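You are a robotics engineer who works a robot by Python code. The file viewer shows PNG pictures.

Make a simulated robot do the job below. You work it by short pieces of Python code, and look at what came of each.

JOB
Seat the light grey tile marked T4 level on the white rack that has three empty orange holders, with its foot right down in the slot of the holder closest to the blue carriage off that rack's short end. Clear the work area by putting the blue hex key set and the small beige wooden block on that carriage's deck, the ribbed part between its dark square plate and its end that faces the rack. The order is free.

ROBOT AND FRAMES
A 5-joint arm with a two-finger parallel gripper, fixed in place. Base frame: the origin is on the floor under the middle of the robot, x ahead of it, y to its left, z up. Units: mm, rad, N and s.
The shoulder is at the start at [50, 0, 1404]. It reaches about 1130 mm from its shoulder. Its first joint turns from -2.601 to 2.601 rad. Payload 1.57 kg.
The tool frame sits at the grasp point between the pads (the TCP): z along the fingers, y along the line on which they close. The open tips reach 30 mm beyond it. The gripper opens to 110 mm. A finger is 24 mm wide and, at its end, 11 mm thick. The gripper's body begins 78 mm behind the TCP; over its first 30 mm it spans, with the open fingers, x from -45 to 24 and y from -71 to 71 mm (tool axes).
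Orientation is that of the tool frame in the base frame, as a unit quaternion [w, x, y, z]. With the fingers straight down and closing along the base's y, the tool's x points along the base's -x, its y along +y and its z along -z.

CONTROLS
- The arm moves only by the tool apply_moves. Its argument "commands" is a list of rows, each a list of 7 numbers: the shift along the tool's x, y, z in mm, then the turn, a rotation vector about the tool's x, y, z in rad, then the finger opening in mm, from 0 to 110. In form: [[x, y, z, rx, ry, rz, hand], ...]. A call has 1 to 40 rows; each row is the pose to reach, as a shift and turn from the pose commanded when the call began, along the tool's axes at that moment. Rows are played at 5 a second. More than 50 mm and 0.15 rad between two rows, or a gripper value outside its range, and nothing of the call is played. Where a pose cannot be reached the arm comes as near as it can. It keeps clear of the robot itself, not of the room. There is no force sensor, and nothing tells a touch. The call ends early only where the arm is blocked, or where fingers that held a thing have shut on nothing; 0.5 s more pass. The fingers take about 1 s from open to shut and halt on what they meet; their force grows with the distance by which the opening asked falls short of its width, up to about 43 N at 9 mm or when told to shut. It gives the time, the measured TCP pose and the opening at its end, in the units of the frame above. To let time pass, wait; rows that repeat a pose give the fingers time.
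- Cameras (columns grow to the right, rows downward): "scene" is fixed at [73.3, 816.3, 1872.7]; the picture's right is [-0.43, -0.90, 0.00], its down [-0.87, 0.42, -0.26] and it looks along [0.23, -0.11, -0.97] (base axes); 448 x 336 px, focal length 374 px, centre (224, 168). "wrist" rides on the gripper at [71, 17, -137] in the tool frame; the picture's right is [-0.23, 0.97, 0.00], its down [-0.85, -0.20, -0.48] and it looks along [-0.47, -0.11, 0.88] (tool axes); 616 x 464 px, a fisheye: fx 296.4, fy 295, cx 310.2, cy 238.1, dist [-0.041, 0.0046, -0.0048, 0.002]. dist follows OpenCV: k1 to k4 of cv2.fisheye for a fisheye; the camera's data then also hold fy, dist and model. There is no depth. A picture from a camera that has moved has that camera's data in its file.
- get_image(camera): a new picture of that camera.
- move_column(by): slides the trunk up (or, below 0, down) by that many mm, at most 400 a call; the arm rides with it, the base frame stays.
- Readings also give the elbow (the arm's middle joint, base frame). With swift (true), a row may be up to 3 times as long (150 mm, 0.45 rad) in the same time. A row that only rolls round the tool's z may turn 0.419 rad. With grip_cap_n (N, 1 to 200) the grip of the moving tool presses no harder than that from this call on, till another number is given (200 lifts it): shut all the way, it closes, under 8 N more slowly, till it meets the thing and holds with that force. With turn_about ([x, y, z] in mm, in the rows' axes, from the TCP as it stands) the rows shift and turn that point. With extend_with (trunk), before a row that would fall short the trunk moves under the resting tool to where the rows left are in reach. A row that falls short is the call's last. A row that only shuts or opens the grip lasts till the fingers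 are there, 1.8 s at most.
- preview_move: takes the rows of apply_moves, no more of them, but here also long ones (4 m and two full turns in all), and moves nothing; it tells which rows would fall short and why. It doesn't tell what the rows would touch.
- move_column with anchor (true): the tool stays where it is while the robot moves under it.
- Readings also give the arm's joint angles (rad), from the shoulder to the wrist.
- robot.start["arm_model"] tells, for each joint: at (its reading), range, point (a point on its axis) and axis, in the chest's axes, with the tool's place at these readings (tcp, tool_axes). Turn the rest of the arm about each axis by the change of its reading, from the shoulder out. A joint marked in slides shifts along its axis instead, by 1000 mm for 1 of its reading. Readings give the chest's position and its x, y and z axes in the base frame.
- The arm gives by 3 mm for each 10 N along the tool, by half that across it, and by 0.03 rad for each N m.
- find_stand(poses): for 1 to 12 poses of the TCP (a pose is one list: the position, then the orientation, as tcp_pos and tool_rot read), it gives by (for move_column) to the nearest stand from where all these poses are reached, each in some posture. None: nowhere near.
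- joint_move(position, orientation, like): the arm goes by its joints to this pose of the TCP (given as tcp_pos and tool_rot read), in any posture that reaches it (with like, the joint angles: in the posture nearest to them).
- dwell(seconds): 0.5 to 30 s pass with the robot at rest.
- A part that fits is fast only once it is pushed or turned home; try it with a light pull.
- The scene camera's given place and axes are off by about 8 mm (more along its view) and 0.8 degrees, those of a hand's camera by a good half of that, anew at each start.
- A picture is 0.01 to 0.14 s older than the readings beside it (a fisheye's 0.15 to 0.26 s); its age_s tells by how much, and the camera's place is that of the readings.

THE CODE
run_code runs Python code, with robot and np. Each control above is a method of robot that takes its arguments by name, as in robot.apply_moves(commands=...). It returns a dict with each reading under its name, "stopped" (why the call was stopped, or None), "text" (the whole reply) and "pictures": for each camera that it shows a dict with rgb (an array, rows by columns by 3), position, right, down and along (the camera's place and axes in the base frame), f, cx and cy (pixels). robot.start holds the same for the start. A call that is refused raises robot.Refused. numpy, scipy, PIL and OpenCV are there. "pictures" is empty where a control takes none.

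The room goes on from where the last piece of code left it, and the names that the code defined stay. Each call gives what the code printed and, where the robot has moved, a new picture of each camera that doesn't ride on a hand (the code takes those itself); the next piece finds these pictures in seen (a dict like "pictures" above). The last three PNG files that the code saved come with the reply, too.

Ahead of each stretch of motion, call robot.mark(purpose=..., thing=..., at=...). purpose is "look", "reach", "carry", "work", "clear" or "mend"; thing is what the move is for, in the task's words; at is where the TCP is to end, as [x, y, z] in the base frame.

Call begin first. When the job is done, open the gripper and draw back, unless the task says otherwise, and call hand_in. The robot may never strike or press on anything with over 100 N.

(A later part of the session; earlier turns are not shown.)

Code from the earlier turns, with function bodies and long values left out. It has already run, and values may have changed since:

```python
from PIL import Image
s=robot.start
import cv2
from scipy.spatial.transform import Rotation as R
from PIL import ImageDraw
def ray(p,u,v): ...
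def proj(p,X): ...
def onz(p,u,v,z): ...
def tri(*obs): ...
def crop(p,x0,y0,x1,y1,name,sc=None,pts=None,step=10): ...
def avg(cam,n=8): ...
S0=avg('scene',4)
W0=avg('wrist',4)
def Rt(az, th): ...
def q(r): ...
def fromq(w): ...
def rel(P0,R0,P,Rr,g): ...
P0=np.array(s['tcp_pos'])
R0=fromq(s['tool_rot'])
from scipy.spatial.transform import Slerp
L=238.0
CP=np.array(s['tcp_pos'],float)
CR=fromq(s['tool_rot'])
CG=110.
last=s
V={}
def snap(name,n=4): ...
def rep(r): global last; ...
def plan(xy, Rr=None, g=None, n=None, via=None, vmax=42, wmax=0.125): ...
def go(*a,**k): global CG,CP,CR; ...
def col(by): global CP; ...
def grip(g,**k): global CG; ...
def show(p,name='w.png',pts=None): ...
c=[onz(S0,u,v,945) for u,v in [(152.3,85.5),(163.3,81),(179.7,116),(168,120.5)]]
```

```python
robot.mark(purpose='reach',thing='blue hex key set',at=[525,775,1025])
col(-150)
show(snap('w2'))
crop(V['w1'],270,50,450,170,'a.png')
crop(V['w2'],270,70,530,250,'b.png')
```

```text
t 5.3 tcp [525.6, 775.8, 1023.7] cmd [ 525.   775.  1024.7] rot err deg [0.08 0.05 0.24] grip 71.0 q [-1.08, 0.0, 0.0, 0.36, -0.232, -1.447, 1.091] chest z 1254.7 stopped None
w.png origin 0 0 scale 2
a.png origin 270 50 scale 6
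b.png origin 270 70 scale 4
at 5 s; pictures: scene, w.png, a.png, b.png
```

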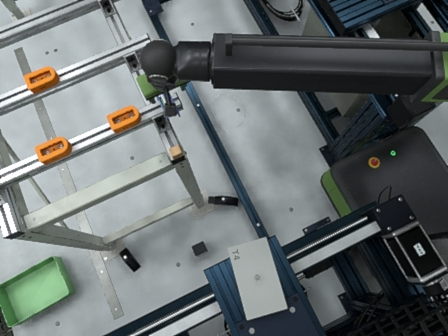

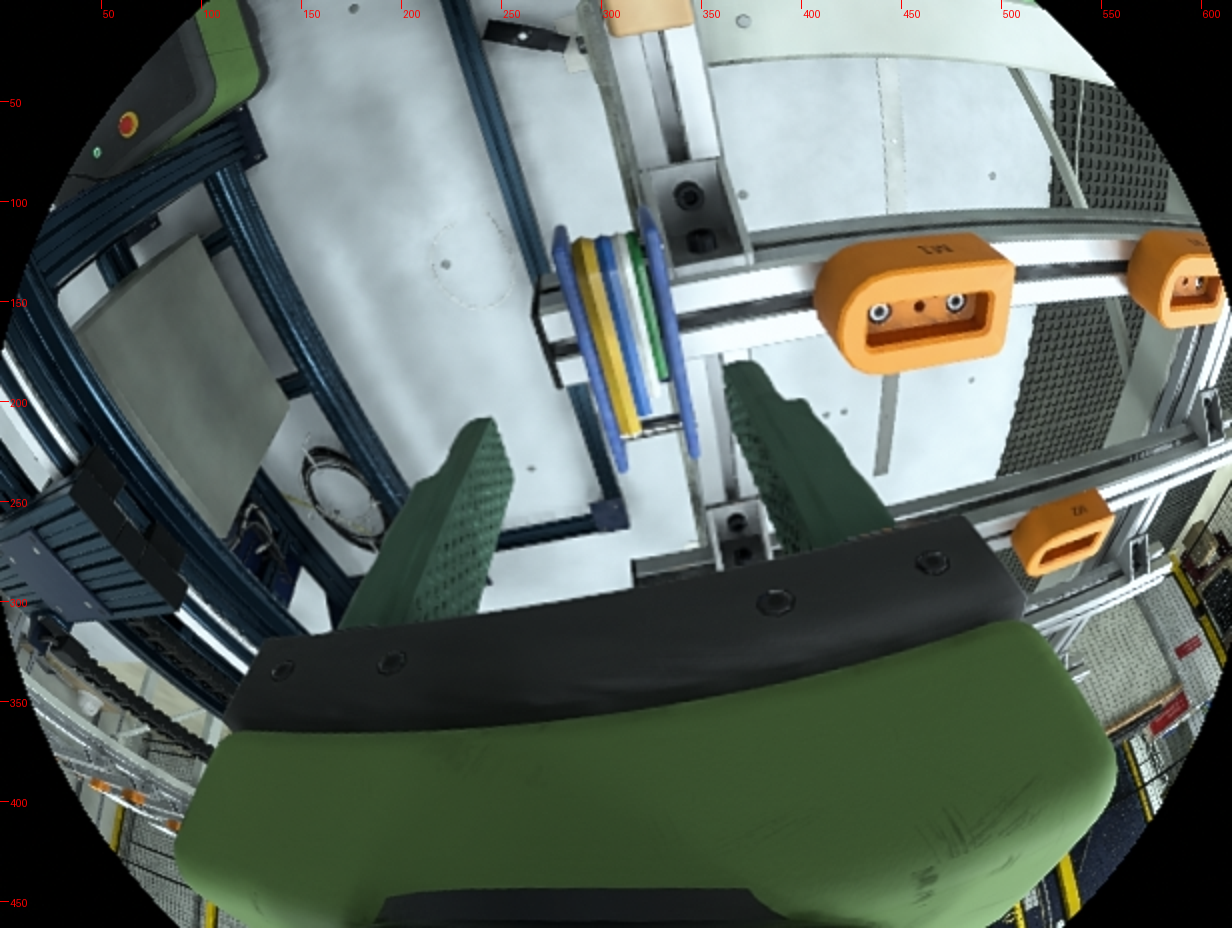

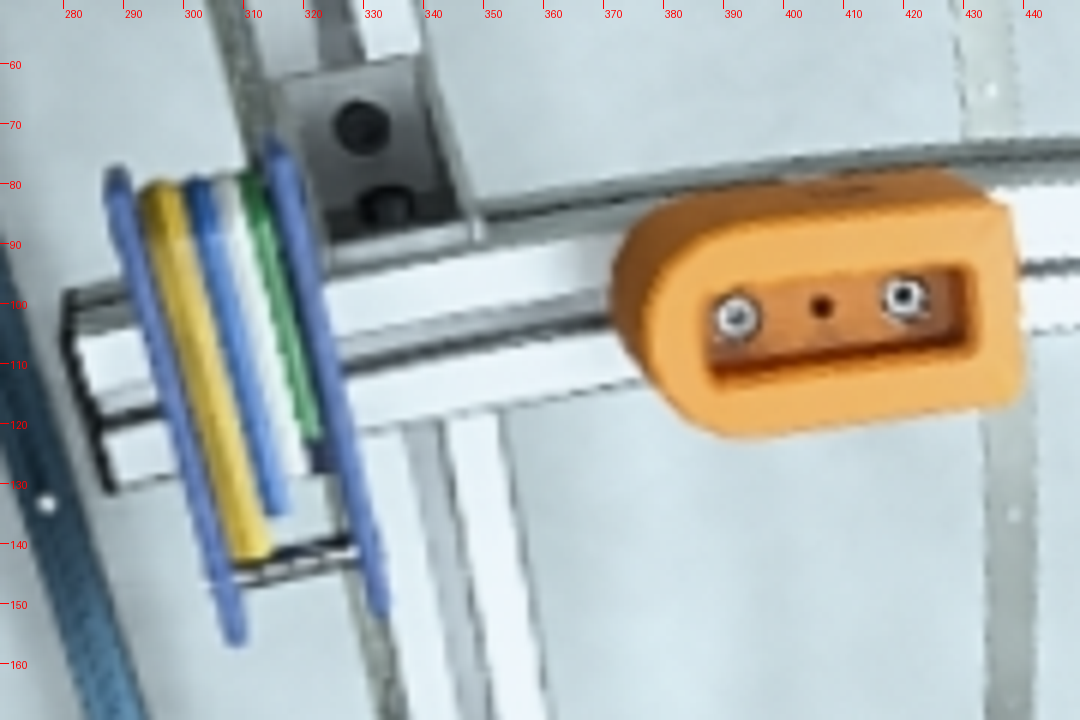

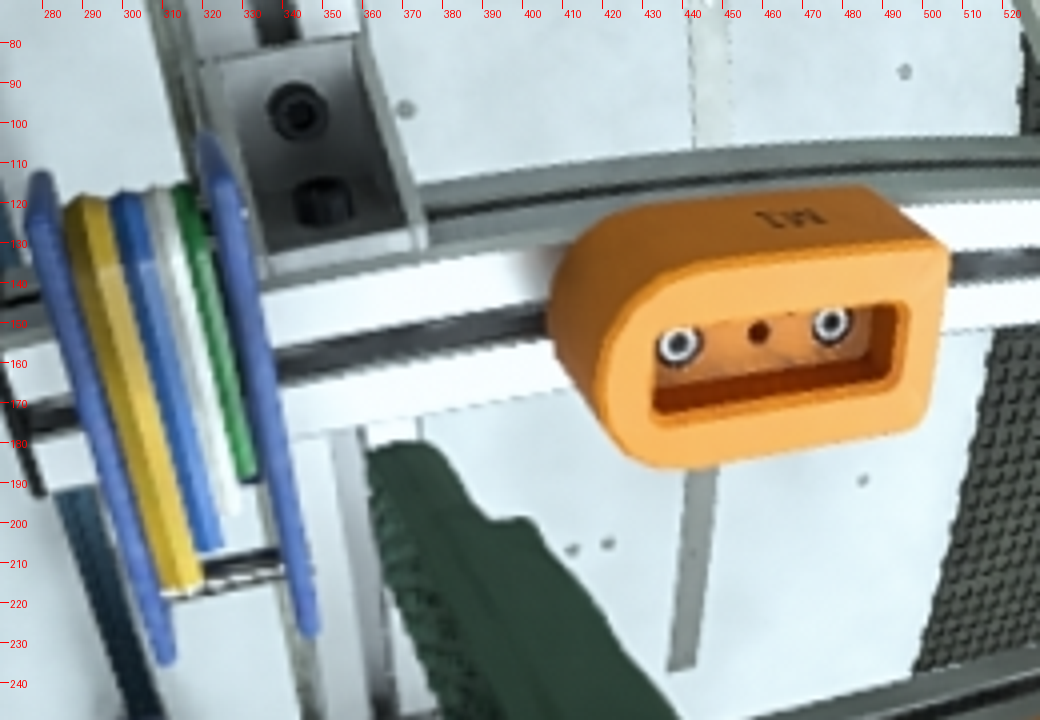

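```python
from scipy.optimize import least_squares
from scipy import ndimage as ni
V['S']=S0
def blob(p,u,v,sg,sign):
    g=p['rgb'].astype(float).mean(2); Lp=ni.gaussian_laplace(g,sg)*sign  # sign +1 dark blob
    iu,iv=int(round(u)),int(round(v)); w=Lp[max(iv-2,1):iv+3,iu-2:iu+3]; j,i=np.unravel_index(w.argmax(),w.shape); j+=max(iv-2,1);i+=iu-2
    f=lambda a,b,c:0.5*(a-c)/(a-2*b+c)
    U,Vv=i+f(*Lp[j,i-1:i+2]),j+f(*Lp[j-1:j+2,i])
    return (U,Vv) if np.hypot(U-u,Vv-v)<1.3 else (u,v)
OB={}
def add(name,sign,sg=1.6,**o):
    for k,(u,v) in o.items(): OB.setdefault(name,{})[k]=blob(V[k],u,v,sg,sign) if sign else (u,v)
add('fA',1,S=(237.7,109.7),w0=(314.5,208.7),w1=(232.7,121.7),w2=(222.7,131.7))
add('fB',1,S=(290.7,209),w0=(283.5,85.7),w1=(191.7,7),w2=(176.5,4))
add('fC',1,S=(131.7,157.5),w0=(436.5,184.7),w2=(371,96.7))
add('fD',1,S=(177.7,264),w0=(420.2,63.7)); add('fE',1,S=(57.3,323.3),w0=(520.5,64.7))
add('fF',1,S=(46.5,52.5),w2=(412.5,206.8));add('fG',1,S=(55.5,50),w2=(421.5,205.2))
add('fH',1,w1=(476.7,176.7),w2=(485.2,189.5));add('fI',1,S=(192,24),w1=(270.7,218.2),w2=(265,234))
add('bA',-1,S=(197.7,104.7),w0=(358,224),w1=(277.3,133.3));add('bB',-1,S=(257.7,224.2),w0=(327,75.7))
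add('bC',-1,S=(223,198.7),w0=(360.5,113),w1=(267.5,20),w2=(260.7,17.3))
add('led',-1,2.2,S=(392.7,153),w0=(159.5,126.5),w1=(74,67),w2=(48,76))
add('hs1',0,S=(117.5,120.3),w1=(420,98.7),w2=(477.3,150));add('hs2',0,S=(131.2,115),w1=(392.3,102.3),w2=(439.3,155));add('hc',1,S=(124.2,117.7),w1=(406.5,100.5),w2=(459.2,152.3))
add('br',0,S=(162.3,125.5),w1=(329.7,70.7),w2=(343.7,97.5),w0=(506,211.5))
add('sb',0,S=(160,161),w1=(348.7,15),w2=(371.3,10))
add('h2c',1,w1=(524.5,94),w2=(592.5,140.5))
add('m1',0,S=(399.7,198.5),w0=(161,29.3));add('m2',0,S=(377.7,209.7),w0=(196,13.5));add('m3',0,S=(410.7,216.5),w0=(156.5,6.5))
crop(W0,180,160,430,260,'a.png');crop(V['w2'],180,160,430,260,'b.png')
def Mof(p): return np.c_[p['right'],p['down'],p['along']]
for k in ('w0','w1','w2'):
    p=V[k];print(p['rot'].inv().apply(p['position']-p['tcp']),(p['rot'].inv()*R.from_matrix(Mof(p))).as_rotvec())
MT=np.mean([V[k]['rot'].inv().apply(V[k]['position']-V[k]['tcp']) for k in ('w0','w1','w2')],0);MR=R.concatenate([V[k]['rot'].inv()*R.from_matrix(Mof(V[k])) for k in ('w0','w1','w2')]).mean()
def mk(p,pos,Rr):
    M=Rr.as_matrix();d=dict(p);d.update(position=pos,right=M[:,0],down=M[:,1],along=M[:,2]);return d
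EXTRA=[]
def ba(verbose=True):
    global C,X,CAL,TC
    ks=[k for k in V if k!='S' and any(k in o for o in OB.values())];ns=[n for n in OB if len(OB[n])>1]
    def cams(x):
        mt=MT+x[0:3];mr=R.from_rotvec(x[3:6])*MR
        c={'S':mk(S0,S0['position']+x[6:9],R.from_rotvec(x[9:12])*R.from_matrix(Mof(S0)))}
        for i,k in enumerate(ks):
            e=x[12+6*i:18+6*i];Rr=R.from_rotvec(e[3:])*V[k]['rot'];c[k]=mk(V[k],V[k]['tcp']+e[:3]+Rr.apply(mt),Rr*mr);c[k]['T']=(V[k]['tcp']+e[:3],Rr)
        return c,mk(W0,mt,mr)
    n0=12+6*len(ks)
    sig=np.array([3]*3+[.005]*3+[6,6,10]+[.009]*3+([.6]*3+[.0018]*3)*len(ks))
    idx={k:([i for i,n in enumerate(ns) if k in OB[n]],np.array([OB[n][k] for n in ns if k in OB[n]])) for k in ks+['S']}
    def f(x):
        c,tc=cams(x);P=x[n0:].reshape(-1,3);r=[x[:n0]/sig]
        for k,(ii,uv) in idx.items():
            if len(ii): r.append(((proj(c[k],P[ii])-uv)/.35).ravel())
        r.append([P[i,2]/1.5 for i,n in enumerate(ns) if n[0]=='f'])
        for e in EXTRA: r.append(np.ravel(e(c,tc,dict(zip(ns,P)))))
        return np.concatenate(r)
    x0=np.r_[np.zeros(n0),np.ravel([tri(*[(V[k],*uv) for k,uv in OB[n].items()])[0] for n in ns])]
    sol=least_squares(f,x0,loss='soft_l1',f_scale=2,x_scale=np.r_[sig,np.ones(3*len(ns))]);CAL=sol.x
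    C,TC=cams(CAL);X=dict(zip(ns,CAL[n0:].reshape(-1,3)));sd=np.sqrt(np.diag(np.linalg.pinv(sol.jac.T@sol.jac)))
    print('mount',CAL[:3],np.degrees(CAL[3:6]),'sd',sd[:3],np.degrees(sd[3:6]));print('scene',CAL[6:9],np.degrees(CAL[9:12]))
    for i,k in enumerate(ks): print(k,CAL[12+6*i:15+6*i].round(1),np.degrees(CAL[15+6*i:18+6*i]).round(2))
    if verbose:
      for i,n in enumerate(ns): print(n,X[n].round(1),sd[n0+3*i:n0+3*i+3].round(1),{k:round(float(np.linalg.norm(proj(C[k],X[n])-uv)),1) for k,uv in OB[n].items()})
def cal(p): return mk(p,p['tcp']+p['rot'].apply(TC['position']),p['rot']*R.from_matrix(Mof(TC)))
ba()
```

```text
a.png origin 180 160 scale 4
b.png origin 180 160 scale 4
[  72.1   16.6 -137.2] [-0.357 -0.449  1.758]
[  72.659   16.58  -138.4  ] [-0.354 -0.449  1.758]
[  72.021   16.812 -137.815] [-0.355 -0.45   1.756]
mount [-0.758 -2.089 -7.439] [ 0.065  0.02  -0.085] sd [2.693 3.083 3.524] [0.173 0.198 0.174]
scene [-0.556  9.705  7.768] [ 0.113 -0.093  0.103]
w0 [0.4 0.3 0.1] [ 0.1  -0.05  0.05]
w1 [-1.7 -2.1 -0.2] [-0.17  0.44 -0.18]
w2 [0.7 0.8 0.3] [ 0.05 -0.16  0.09]
fA [796.7 403.4  -0.1] [6.2 5.4 1.5] {'S': 0.2, 'w0': 0.2, 'w1': 0.1, 'w2': 0.2}
fB [192.7 401.7  -0.1] [5.9 5.4 1.5] {'S': 0.3, 'w0': 0.1, 'w1': 0.1, 'w2': 0.1}
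fC [ 792.9 1026.5   -0.3] [6.  5.5 1.5] {'S': 0.4, 'w0': 0.4, 'w2': 0.5}
fD [ 190.3 1024.5   -0.1] [5.8 5.6 1.5] {'S': 0.1, 'w0': 0.1}
fE [ 187.1 1642.5   -0.1] [6.2 7.1 1.5] {'S': 0.3, 'w0': 0.4}
fF [1571.1 1219.5   -0.6] [10.9 13.6  1.5] {'S': 2.5, 'w2': 20.9}
fG [1421.6 1236.3    0.1] [9.2 6.9 1.5] {'S': 25.4, 'w2': 1.2}
fH [1386.8 1642.7    0.1] [8.7 8.3 1.5] {'w1': 0.4, 'w2': 0.4}
fI [1396.8  406.9    0.2] [8.5 6.2 1.5] {'S': 0.5, 'w1': 0.1, 'w2': 0.5}
bA [901.8 593.7  36.3] [ 7.1  5.3 10.2] {'S': 0.3, 'w0': 0.2, 'w1': 0.1}
bB [193.1 592.3  49. ] [ 5.6  5.1 11.2] {'S': 0.1, 'w0': 0.0}
bC [379.2 692.8  57.2] [5.4 4.9 6.7] {'S': 0.2, 'w0': 0.1, 'w1': 0.1, 'w2': 0.1}
led [201.6 -63.9 281.3] [5.5 5.7 6.3] {'S': 0.4, 'w0': 0.2, 'w1': 0.2, 'w2': 0.3}
hs1 [540.2 920.8 949.4] [3.3 3.5 3.7] {'S': 0.4, 'w1': 0.2, 'w2': 0.0}
hs2 [540.3 882.9 949.2] [3.4 3.4 3.9] {'S': 0.3, 'w1': 0.2, 'w2': 0.0}
hc [540.7 902.2 949. ] [3.4 3.4 3.8] {'S': 0.5, 'w1': 0.1, 'w2': 0.1}
br [497.4 818.  896.2] [3.3 3.3 3.7] {'S': 0.6, 'w1': 0.1, 'w2': 0.1, 'w0': 0.3}
sb [421.4 866.5 851.5] [3.3 3.5 4.4] {'S': 0.1, 'w1': 0.5, 'w2': 0.3}
h2c [ 539.2 1102.1  949.2] [3.5 4.1 4. ] {'w1': 0.0, 'w2': 0.0}
m1 [ 32.1 273.7 789.3] [4.2 4.4 5.8] {'S': 0.2, 'w0': 0.1}
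m2 [ 31.  347.2 784.8] [4.1 4.  5.4] {'S': 0.4, 'w0': 0.3}
m3 [-27.1 272.6 786.9] [4.3 4.3 5.5] {'S': 0.1, 'w0': 0.0}
at 5 s; pictures: a.png, b.png
```

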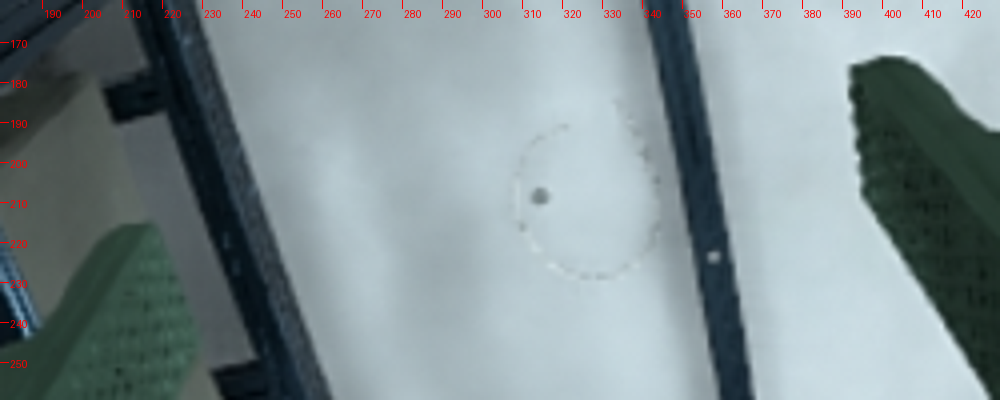

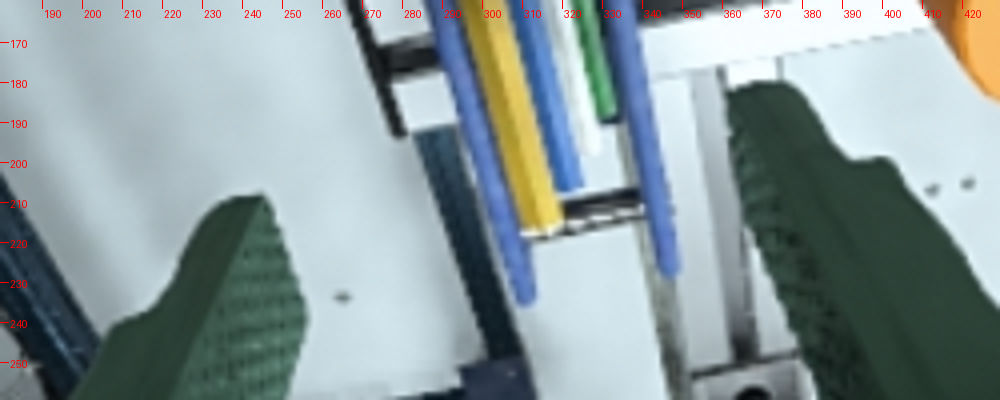

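```python
OB['fF']['S'],OB['fG']['S']=OB['fG']['S'],OB['fF']['S']
FT=[([12,-55,30],(217.5,215.5)),([12,55,30],(391.5,176.5)),([12,-35.4,30],(245,207.5)),([12,35.4,30],(361,181.7)),([-12,-55,30],(229,244)),([-12,55,30],(394.5,208)),([-12,-35.4,30],(256.5,238)),([-12,35.4,30],(362.5,213))]
for P,uv in FT: print(P,uv,proj(mk(W0,MT,MR),P).round(1),proj(TC,P).round(1))
ba(False)
for P,uv in FT: print(P,uv,proj(TC,P).round(1))
crop(V['w1'],200,195,280,275,'a.png');crop(V['w1'],345,165,425,245,'b.png');crop(V['w0'],375,160,455,240,'c.png')
```

```text
[12, -55, 30] (217.5, 215.5) [222.8 215.3] [228.3 208.9]
[12, 55, 30] (391.5, 176.5) [394.7 178.1] [394.8 173.1]
[12, -35.4, 30] (245, 207.5) [251.  208.5] [255.9 202.1]
[12, 35.4, 30] (361, 181.7) [363.7 184. ] [364.9 178.7]
[-12, -55, 30] (229, 244) [235.1 246.8] [239.8 239.8]
[-12, 55, 30] (394.5, 208) [398.8 213.2] [398.9 207.2]
[-12, -35.4, 30] (256.5, 238) [262.2 241.1] [266.5 234.1]
[-12, 35.4, 30] (362.5, 213) [369.5 219.1] [370.5 212.8]
mount [-0.146 -2.024 -6.787] [ 0.092  0.065 -0.035] sd [2.674 3.063 3.465] [0.175 0.198 0.175]
scene [0.191 9.352 7.536] [ 0.12  -0.013  0.148]
w0 [0.4 0.3 0.1] [ 0.13 -0.04  0.08]
w1 [-1.5 -2.  -0.2] [-0.17  0.44 -0.18]
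w2 [0.6 0.9 0.2] [ 0.04 -0.16  0.04]
[12, -55, 30] (217.5, 215.5) [228.6 210.3]
[12, 55, 30] (391.5, 176.5) [395.3 174.5]
[12, -35.4, 30] (245, 207.5) [256.2 203.6]
[12, 35.4, 30] (361, 181.7) [365.4 180.1]
[-12, -55, 30] (229, 244) [240.1 241.2]
[-12, 55, 30] (394.5, 208) [399.4 208.6]
[-12, -35.4, 30] (256.5, 238) [266.8 235.6]
[-12, 35.4, 30] (362.5, 213) [371.  214.2]
a.png origin 200 195 scale 12
b.png origin 345 165 scale 12
c.png origin 375 160 scale 12
at 5 s; pictures: a.png, b.png, c.png
```

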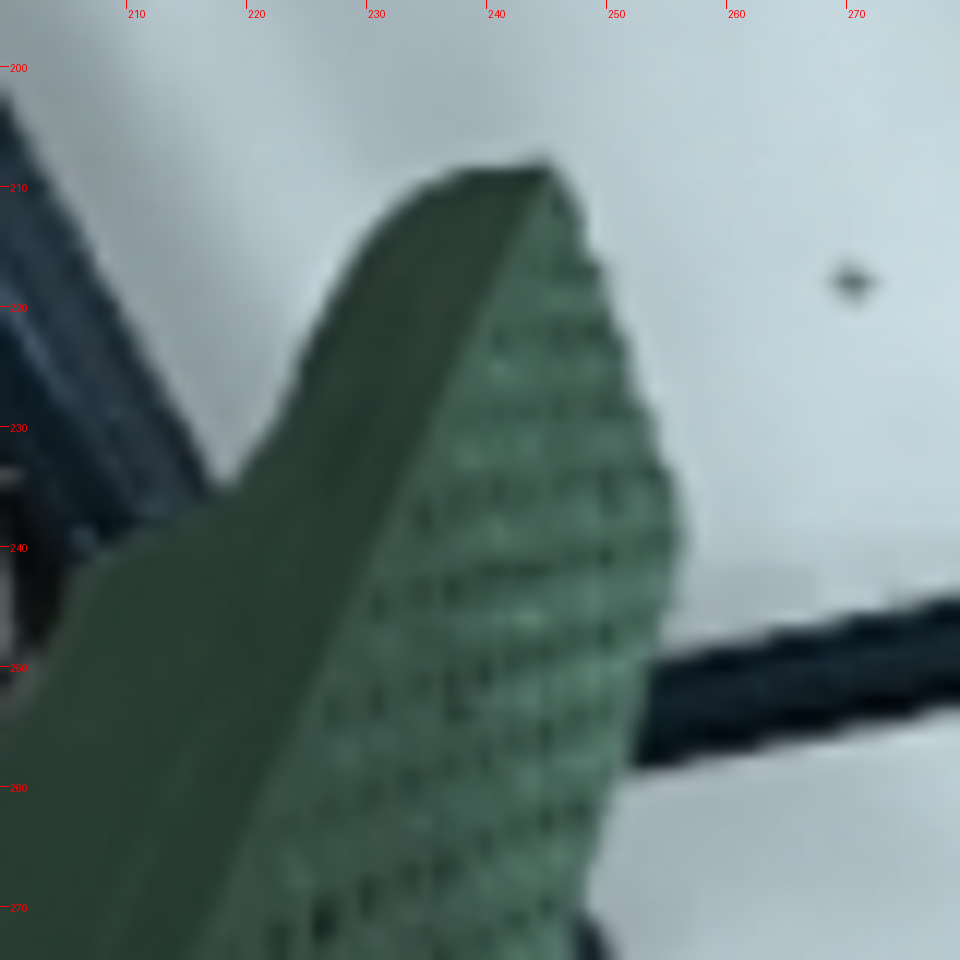

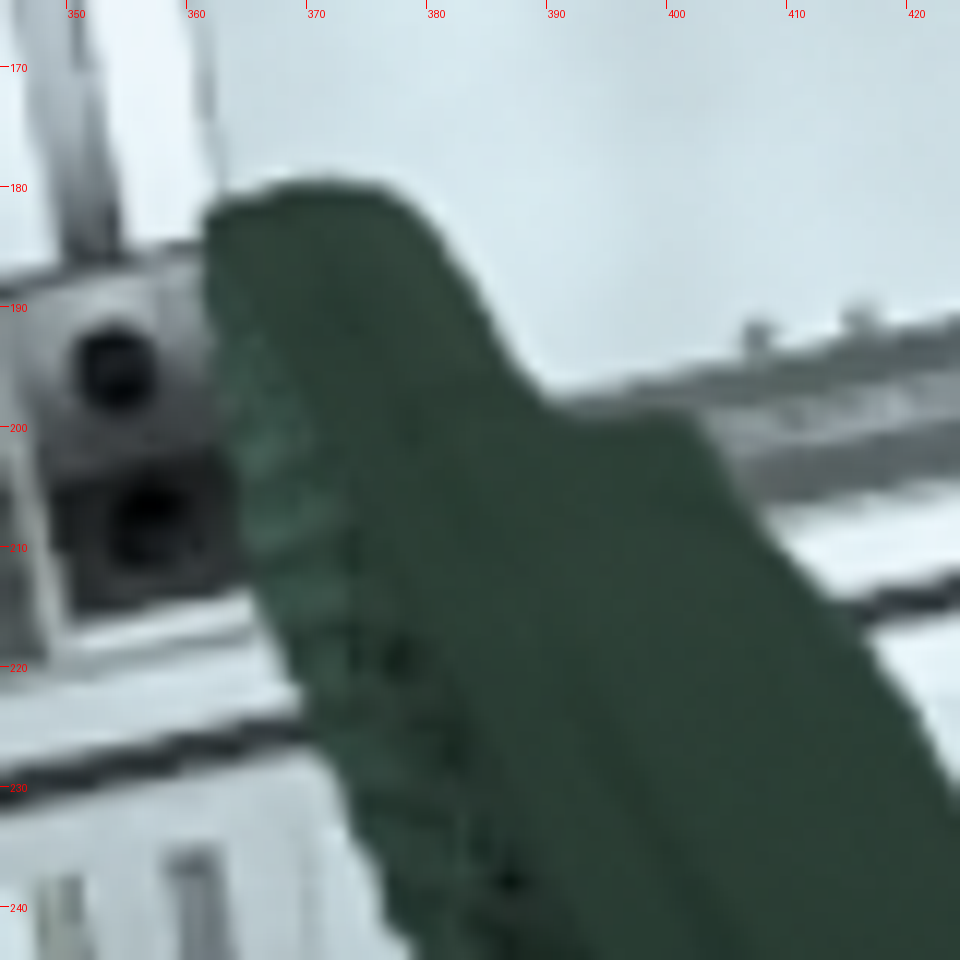

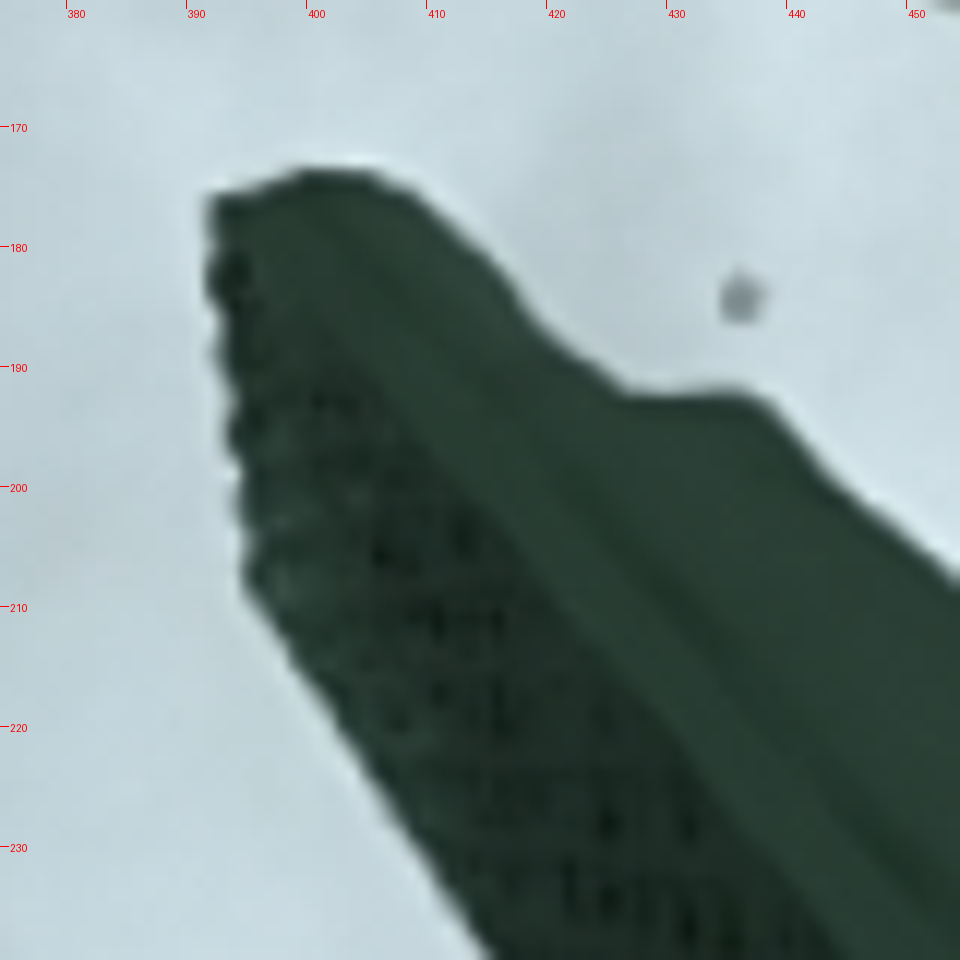

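```python
FT=[([11,-55,30],(217.5,215.5)),([11,55,30],(391.7,176)),([11,-35.4,30],(245,207.7)),([11,35.4,30],(361.2,181.9)),([-11,-55,30],(229,244.5)),([-11,55,30],(394.8,208)),([-11,-35.4,30],(256.7,238)),([-11,35.4,30],(365,213.5))]
EXTRA=[lambda c,tc,P:(proj(tc,np.array([a for a,b in FT]))-np.array([b for a,b in FT]))/1.0]
ba()
def T(**o): return tri(*[(C[k] if k in C else cal(V[k]),*uv) for k,uv in o.items()])
print('hex far tips',T(w1=(308.7,156.5),w2=(310.8,235)),T(w1=(332.7,152),w2=(346.7,228)))
print('hex near top',T(w1=(289.3,83),w2=(279,123)),T(w1=(316.5,79),w2=(324.5,114.5)))
print('yellow top near/far',T(w1=(299,90),w2=(296,136)),T(w1=(311.5,143),w2=(314.7,216.8)))
print('rail end',T(w1=(287.5,131.7),w2=(279,193.5)),T(w1=(281,106),w2=(266.5,156)))
print('holder corner',T(w1=(437.3,83.5),w2=(506.5,131.5),S=(106.2,115.7),w0=(566.3,225)))
print('slot corners',T(w1=(387.5,114.3),w2=(433,176)),T(w1=(431.5,93.3),w2=(496.5,144.7)))
print('block top',T(S=(175,150.3),w0=(513,170)))
print('tile corner',T(S=(227,247),w0=(457.5,6.3)))
z=T(S=(227,247),w0=(457.5,6.3))[0][2]
c=[onz(C['S'],u,v,z) for u,v in [(227,247),(265.8,236),(287.5,308),(246.5,320)]]
print(np.round(c),np.mean(c,0),[round(np.linalg.norm(c[i]-c[i-1]),1) for i in range(4)])
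print('deck',np.round([onz(C['S'],u,v,z-40) for u,v in [(203,269.7),(274.5,234.5),(234,323),(296.5,292)]]))
```

```text
mount [-3.06   2.305  1.603] [-0.083 -0.043  0.155] sd [0.65  0.625 0.885] [0.17  0.183 0.157]
scene [ 4.05  11.988 -1.276] [ 0.32  -0.126 -0.006]
w0 [0.6 0.3 0.1] [ 0.21 -0.08  0.1 ]
w1 [-1.8 -2.4 -0.3] [-0.2   0.48 -0.2 ]
w2 [0.4 0.9 0.3] [-0.   -0.14  0.03]
fA [797.4 412.5  -0.1] [4.2 3.6 1.5] {'S': 0.3, 'w0': 0.3, 'w1': 0.1, 'w2': 0.2}
fB [197.4 413.   -0.4] [3.9 3.4 1.5] {'S': 0.3, 'w0': 0.1, 'w1': 0.2, 'w2': 0.3}
fC [ 796.6 1032.1   -0.4] [4.  3.7 1.5] {'S': 0.5, 'w0': 0.4, 'w2': 0.5}
fD [ 196.2 1032.2   -0.1] [3.7 3.9 1.5] {'S': 0.2, 'w0': 0.2}
fE [ 194.5 1648.9   -0.1] [4.3 5.5 1.5] {'S': 0.4, 'w0': 0.6}
fF [1557.5 1193.5   -0.2] [10.6  5.3  1.5] {'S': 2.8, 'w2': 19.6}
fG [1554.7 1245.1   -0.2] [11.   5.5  1.5] {'S': 4.2, 'w2': 18.9}
fH [1391.2 1642.9    0.1] [6.6 6.3 1.5] {'w1': 0.5, 'w2': 0.4}
fI [1393.8  414.2    0.2] [6.2 4.7 1.5] {'S': 0.6, 'w1': 0.0, 'w2': 0.6}
bA [904.  601.1  33.3] [ 5.6  3.5 10.2] {'S': 0.4, 'w0': 0.2, 'w1': 0.1}
bB [197.9 601.8  45.5] [ 3.6  3.3 11.1] {'S': 0.1, 'w0': 0.0}
bC [383.9 701.2  53.3] [3.4 3.1 6.6] {'S': 0.1, 'w0': 0.1, 'w1': 0.0, 'w2': 0.2}
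led [204.1 -52.3 274.9] [3.7 4.1 5.9] {'S': 0.6, 'w0': 0.2, 'w1': 0.2, 'w2': 0.4}
hs1 [545.2 925.4 941.9] [1.4 1.3 2.1] {'S': 0.3, 'w1': 0.2, 'w2': 0.1}
hs2 [545.2 887.6 941.6] [1.5 1.2 2.4] {'S': 0.3, 'w1': 0.2, 'w2': 0.0}
hc [545.7 906.8 941.4] [1.5 1.3 2.2] {'S': 0.6, 'w1': 0.1, 'w2': 0.1}
br [501.8 823.  888.9] [1.2 0.9 2.3] {'S': 0.6, 'w1': 0.1, 'w2': 0.2, 'w0': 0.5}
sb [426.3 871.8 844.1] [1.2 1.2 3.4] {'S': 0.2, 'w1': 0.5, 'w2': 0.3}
h2c [ 545.  1106.6  942.3] [1.7 2.7 2.5] {'w1': 0.0, 'w2': 0.0}
m1 [ 36.5 282.9 783.7] [2.6 2.6 5.4] {'S': 0.1, 'w0': 0.1}
m2 [ 35.5 355.6 779.1] [2.5 2.1 4.9] {'S': 0.4, 'w0': 0.3}
m3 [-22.5 281.7 780.8] [2.8 2.5 4.9] {'S': 0.0, 'w0': 0.0}
hex far tips (array([593.3, 769.8, 952.8]), [0.4, 0.4]) (array([595.3, 800.8, 951. ]), [0.2, 0.2])
hex near top (array([497.5, 769.1, 931.8]), [0.8, 0.8]) (array([503.4, 802.5, 918.9]), [0.1, 0.1])
yellow top near/far (array([507.9, 778.7, 939.1]), [0.3, 0.3]) (array([576.7, 777.2, 950.2]), [0.6, 0.6])
rail end (array([564.6, 749.5, 922.9]), [0.4, 0.4]) (array([527.4, 750.1, 920.4]), [1.1, 1.1])
holder corner (array([529.7, 944.2, 960.6]), [8.8, 8.9, 28.2, 10.8])
slot corners (array([555.8, 876.4, 954.4]), [0.0, 0.0]) (array([535. , 937.3, 953.8]), [0.1, 0.1])
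block top (array([414. , 820.4, 909. ]), [0.3, 0.3])
tile corner (array([125.1, 801.5, 831.4]), [2.1, 2.1])
[[127. 802. 831.]
 [108. 694. 831.]
 [-82. 727. 831.]
 [-62. 837. 831.]] [ 22.654 765.15  831.4  ] [np.float64(192.2), np.float64(110.5), np.float64(192.7), np.float64(111.5)]
deck [[102. 889. 791.]
 [102. 664. 791.]
 [-60. 871. 791.]
 [-62. 682. 791.]]
at 5 s; pictures: none, as the robot has not moved
```

```python
del OB['fF'],OB['fG']
ba(False);print(X['hc'])
for z in (935,945,955):
    print(z,np.round([onz(C['S'],u,v,z) for u,v in [(152.3,85.5),(163.3,81),(179.7,116),(168,120.5)]])[:,:2].tolist(),np.round([onz(C['w2'],u,v,z) for u,v in [(346.7,228),(310.8,235),(279.5,112),(321.5,102.5)]])[:,:2].tolist())
print('far tips',T(S=(163.3,81),w1=(308.7,156.5),w2=(310.8,235)),T(S=(152.3,85.5),w1=(332.7,152),w2=(346.7,228)))
print('near',T(w0=(501,228),w2=(279,123)),T(w0=(493.5,220.5),w2=(279.5,112)))
def ortho(p,x0,x1,y0,y1,z,name,sc=4,step=20):
    # picture right = +y, picture down = +x
    xs=np.arange(x0,x1,1/sc);ys=np.arange(y0,y1,1/sc);Y,Xg=np.meshgrid(ys,xs)
    uv=proj(p,np.stack([Xg,Y,np.full_like(Y,z)],-1)).astype(np.float32)
    im=Image.fromarray(cv2.remap(p['rgb'],uv[...,0],uv[...,1],cv2.INTER_CUBIC));d=ImageDraw.Draw(im)
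    for x in range((x0//step+1)*step,x1,step):
        d.text((2,(x-x0)*sc-5),str(x),fill='red')
        for y in range((y0//step+1)*step,y1,step):
            a,b=(y-y0)*sc,(x-x0)*sc;d.line([(a-3,b),(a+3,b)],fill='red');d.line([(a,b-3),(a,b+3)],fill='red');d.text((a-8,2),str(y),fill='red')
    im.save(name);return im
ortho(C['S'],-120,150,640,920,791,'a.png');ortho(C['w2'],470,620,730,960,945,'b.png',5)
```

```text
mount [-3.376  2.005  1.54 ] [-0.163  0.06   0.12 ] sd [0.647 0.628 0.88 ] [0.172 0.182 0.155]
scene [ 0.419 11.303  0.76 ] [ 0.423 -0.224 -0.172]
w0 [0.6 0.3 0.3] [ 0.21 -0.12  0.04]
w1 [-1.9 -2.5 -0.3] [-0.21  0.47 -0.21]
w2 [0.5 0.9 0.1] [-0.   -0.07  0.1 ]
[545.127 906.795 941.614]
935 [[604.0, 802.0], [603.0, 769.0], [488.0, 770.0], [489.0, 804.0]] [[609.0, 801.0], [609.0, 767.0], [488.0, 771.0], [488.0, 802.0]]
945 [[598.0, 802.0], [597.0, 769.0], [483.0, 771.0], [485.0, 804.0]] [[600.0, 801.0], [600.0, 769.0], [485.0, 773.0], [485.0, 801.0]]
955 [[592.0, 802.0], [592.0, 770.0], [479.0, 771.0], [481.0, 804.0]] [[591.0, 801.0], [591.0, 770.0], [481.0, 774.0], [481.0, 801.0]]
far tips (array([592.9, 769.9, 952.7]), [0.1, 0.3, 0.2]) (array([595. , 801.3, 950.6]), [0.7, 0.2, 0.5])
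near (array([491.8, 770.4, 949.2]), [0.8, 0.8]) (array([491.2, 770.2, 924.2]), [0.1, 0.1])
at 5 s; pictures: a.png, b.png
```

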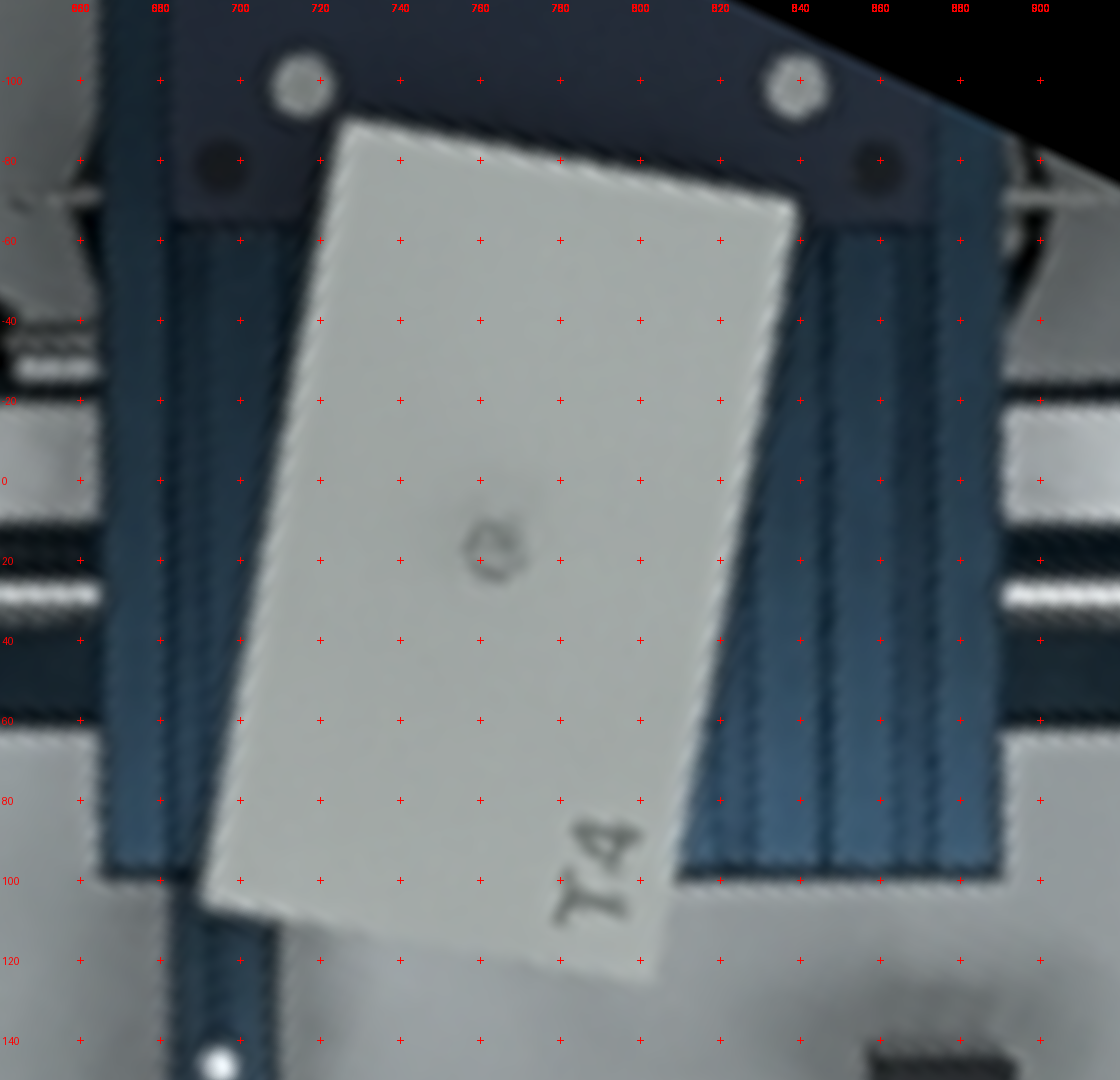

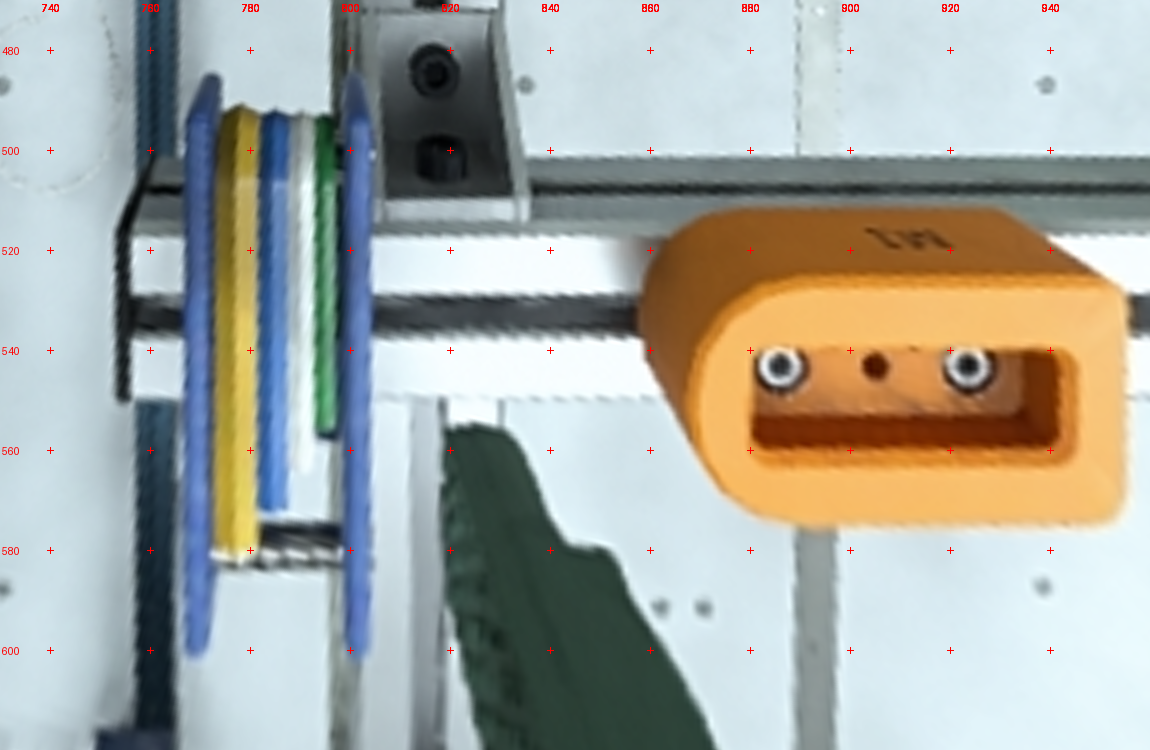

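```python
for uv in [(377,180.5),(390,198.5),(402,199),(414,215.5),(445,265)]:
    o,d=ray(TC,*uv);print((o+d*(11-o[0])/d[0]-[0,35.4,0]).round(1))
robot.mark(purpose='reach',thing='blue hex key set',at=[543,785,960])
go([542.5,784.7],Rt(0,20),60)
col(-70)
show(snap('w3'))
```

```text
[11.  10.  26.8]
[11.  10.3 -3.1]
[11.  15.6 -6.5]
[ 11.   15.4 -25.9]
[ 11.   14.2 -63.9]
t 6.3 tcp [544.3, 785.2, 1031.2] cmd [ 542.5  784.7 1031. ] rot err deg [-0.04 -0.15  0.23] grip 60.0 q [-1.087, 0.0, 0.0, 0.367, -0.316, -1.41, 1.11] chest z 1254.6 stopped None
t 7.5 tcp [544.2, 784.7, 960.8] cmd [542.5 784.7 961. ] rot err deg [-0.04 -0.28  0.23] grip 59.6 q [-1.087, 0.0, 0.0, 0.367, -0.316, -1.408, 1.11] chest z 1184.1 stopped None
w.png origin 0 0 scale 2
at 8 s; pictures: scene, w.png
```

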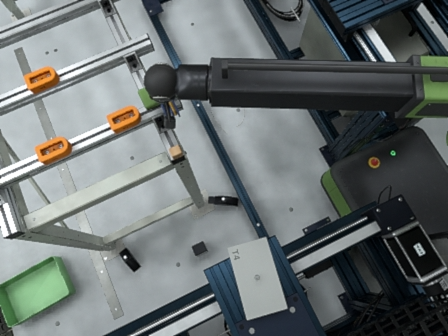

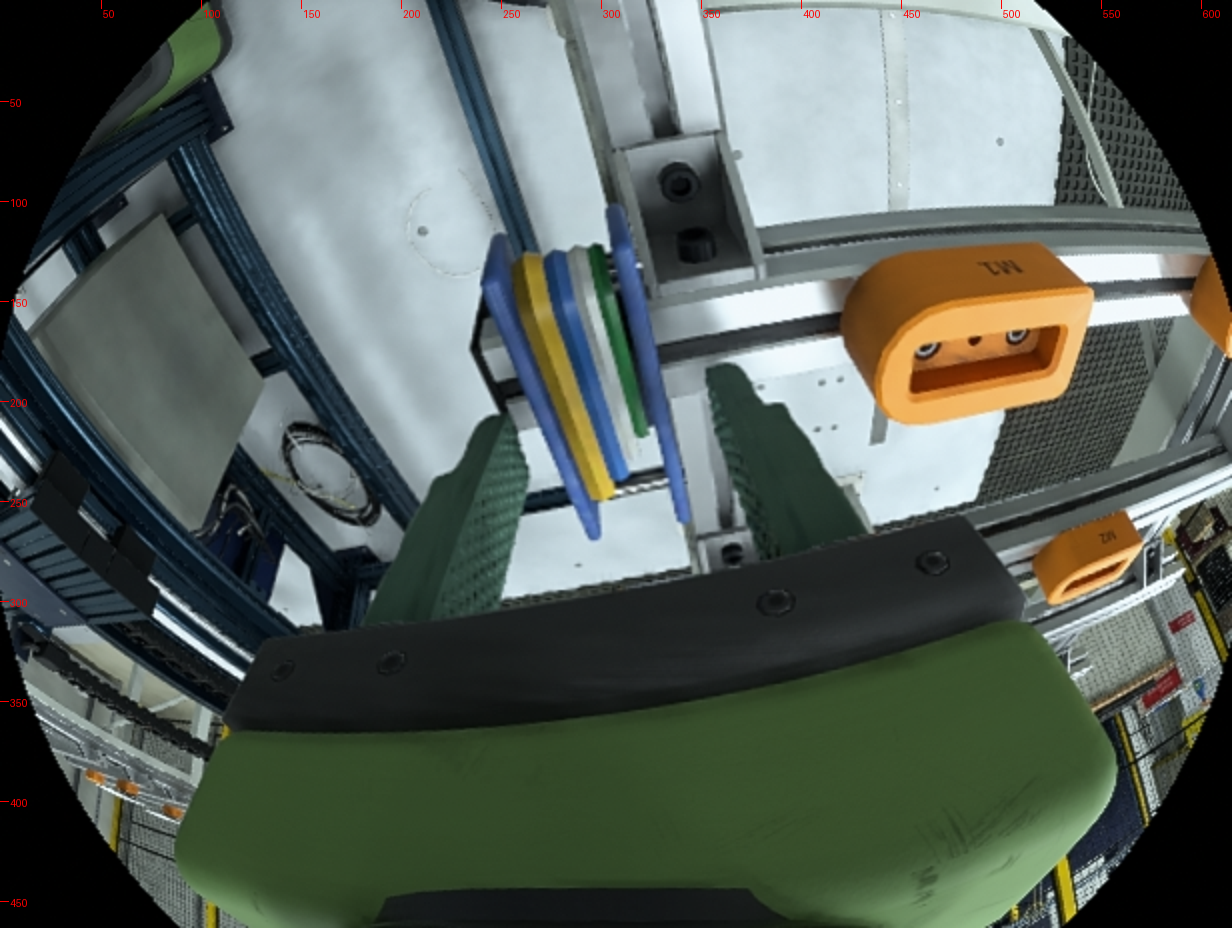

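```python
grip(0,grip_cap_n=30)
snap('w3g')
robot.mark(purpose='carry',thing='blue hex key set',at=[543,785,996])
col(35)
show(snap('w4'))
```

```text
t 9.1 tcp [544.0, 784.5, 960.8] cmd [542.5 784.7 961. ] rot err deg [ 0.07 -0.04  0.25] grip 35.8 q [-1.086, 0.0, 0.0, 0.368, -0.311, -1.41, 1.108] chest z 1184.5 stopped None
t 10.2 tcp [544.3, 785.2, 993.6] cmd [542.5 784.7 996. ] rot err deg [ 0.07 -0.04  0.25] grip 35.8 q [-1.086, 0.0, 0.0, 0.367, -0.311, -1.408, 1.108] chest z 1218.8 stopped None
w.png origin 0 0 scale 2
at 10 s; pictures: scene, w.png
```

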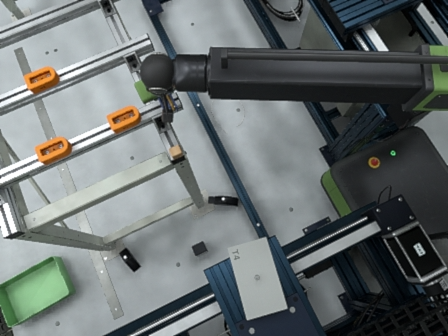

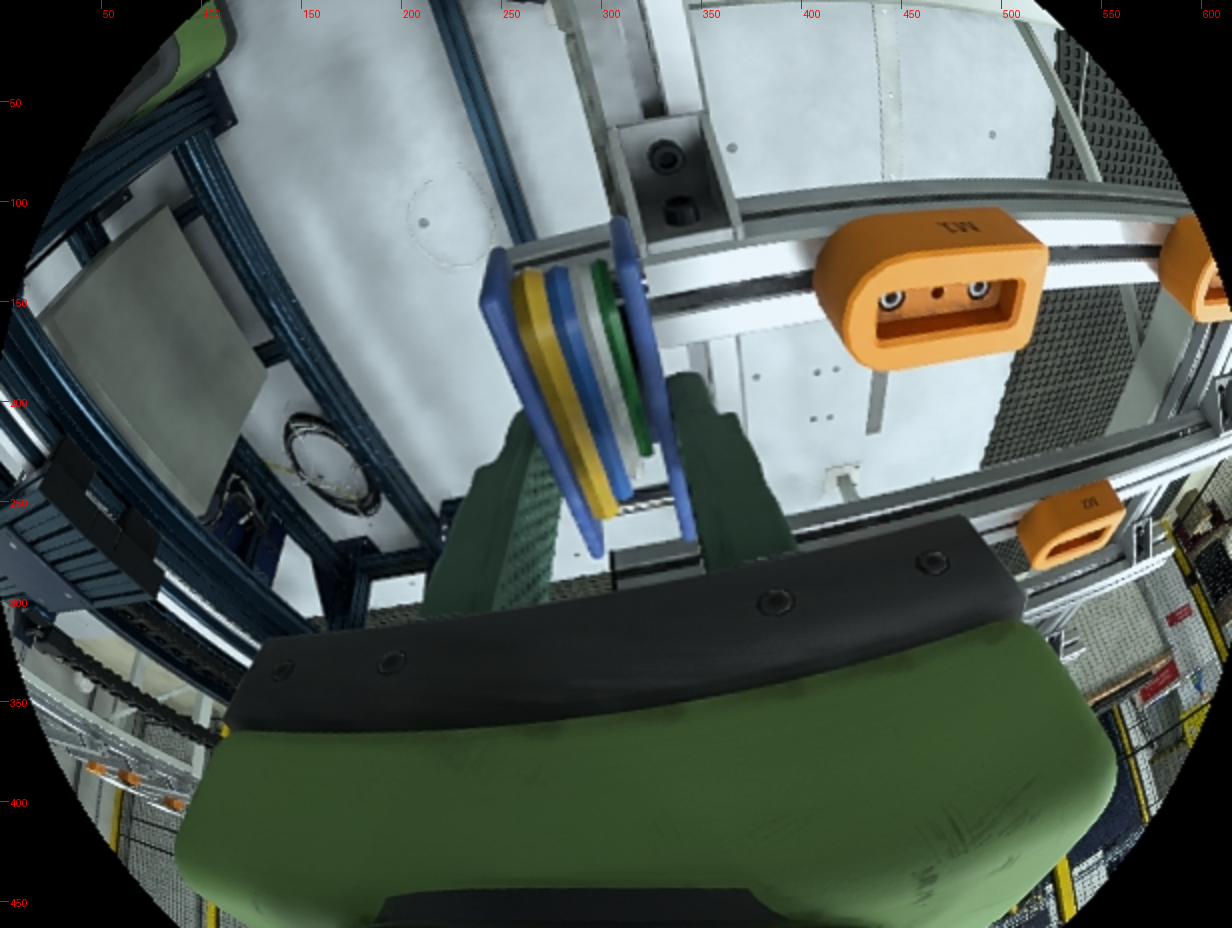

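```python
robot.mark(purpose='carry',thing='blue hex key set',at=[32,864,996])
go([32,864],n=11,vmax=49)
show(snap('w5'))
Image.fromarray(np.hstack([V[k]['rgb'][90:300,220:380] for k in ('w3','w3g','w4','w5')])).resize((1280,420),Image.BICUBIC).save('a.png')
```

```text
Traceback (most recent call last):
  File "code14", line 2, in <module>
    go([32,864],n=11,vmax=49)
    ~~^^^^^^^^^^^^^^^^^^^^^^^
  File "code6", line 26, in go
    if 'every row is in reach' not in t: raise Exception(t)
                                         ^^^^^^^^^^^^^^^^^^
Exception: would fall short: row 16 (row 16: the arm would meet the robot's body; short by 8.0 mm and 0.0 rad; no clear posture reaches the last pose from here; it does with the tool turned by [0.349, 0.367, 0.122] rad about the base axes; with extend_with the robot looks for a place from which the rows are in reach)
at 10 s; pictures: scene
```

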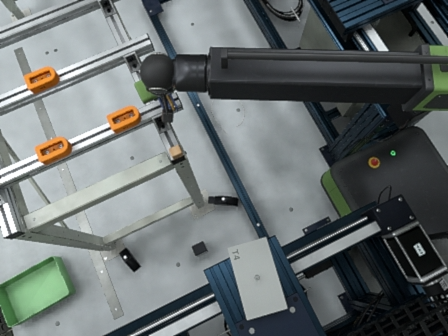

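```python
for x in (36,38,40,43):
    print(x,robot.preview_move(commands=plan([x,864],vmax=49)[0])['text'][:90])
robot.mark(purpose='carry',thing='blue hex key set',at=[43,864,996])
go([43,864],vmax=49)
show(snap('w5'))
Image.fromarray(np.hstack([V[k]['rgb'][90:300,220:380] for k in ('w3','w3g','w4','w5')])).resize((1280,420),Image.BICUBIC).save('a.png')
```

```text
36 would fall short: row 16 (row 16: the arm would meet the robot's body; short by 4.0 mm and
38 every row is in reach
40 every row is in reach
43 every row is in reach
t 13.9 tcp [45.0, 865.3, 995.6] cmd [ 43. 864. 996.] rot err deg [ 0.07 -0.04  0.25] grip 35.8 q [-1.669, 0.0, 0.0, 0.349, -0.347, -1.602, 1.66] chest z 1219.7 stopped None
w.png origin 0 0 scale 2
at 14 s; pictures: scene, w.png, a.png
```

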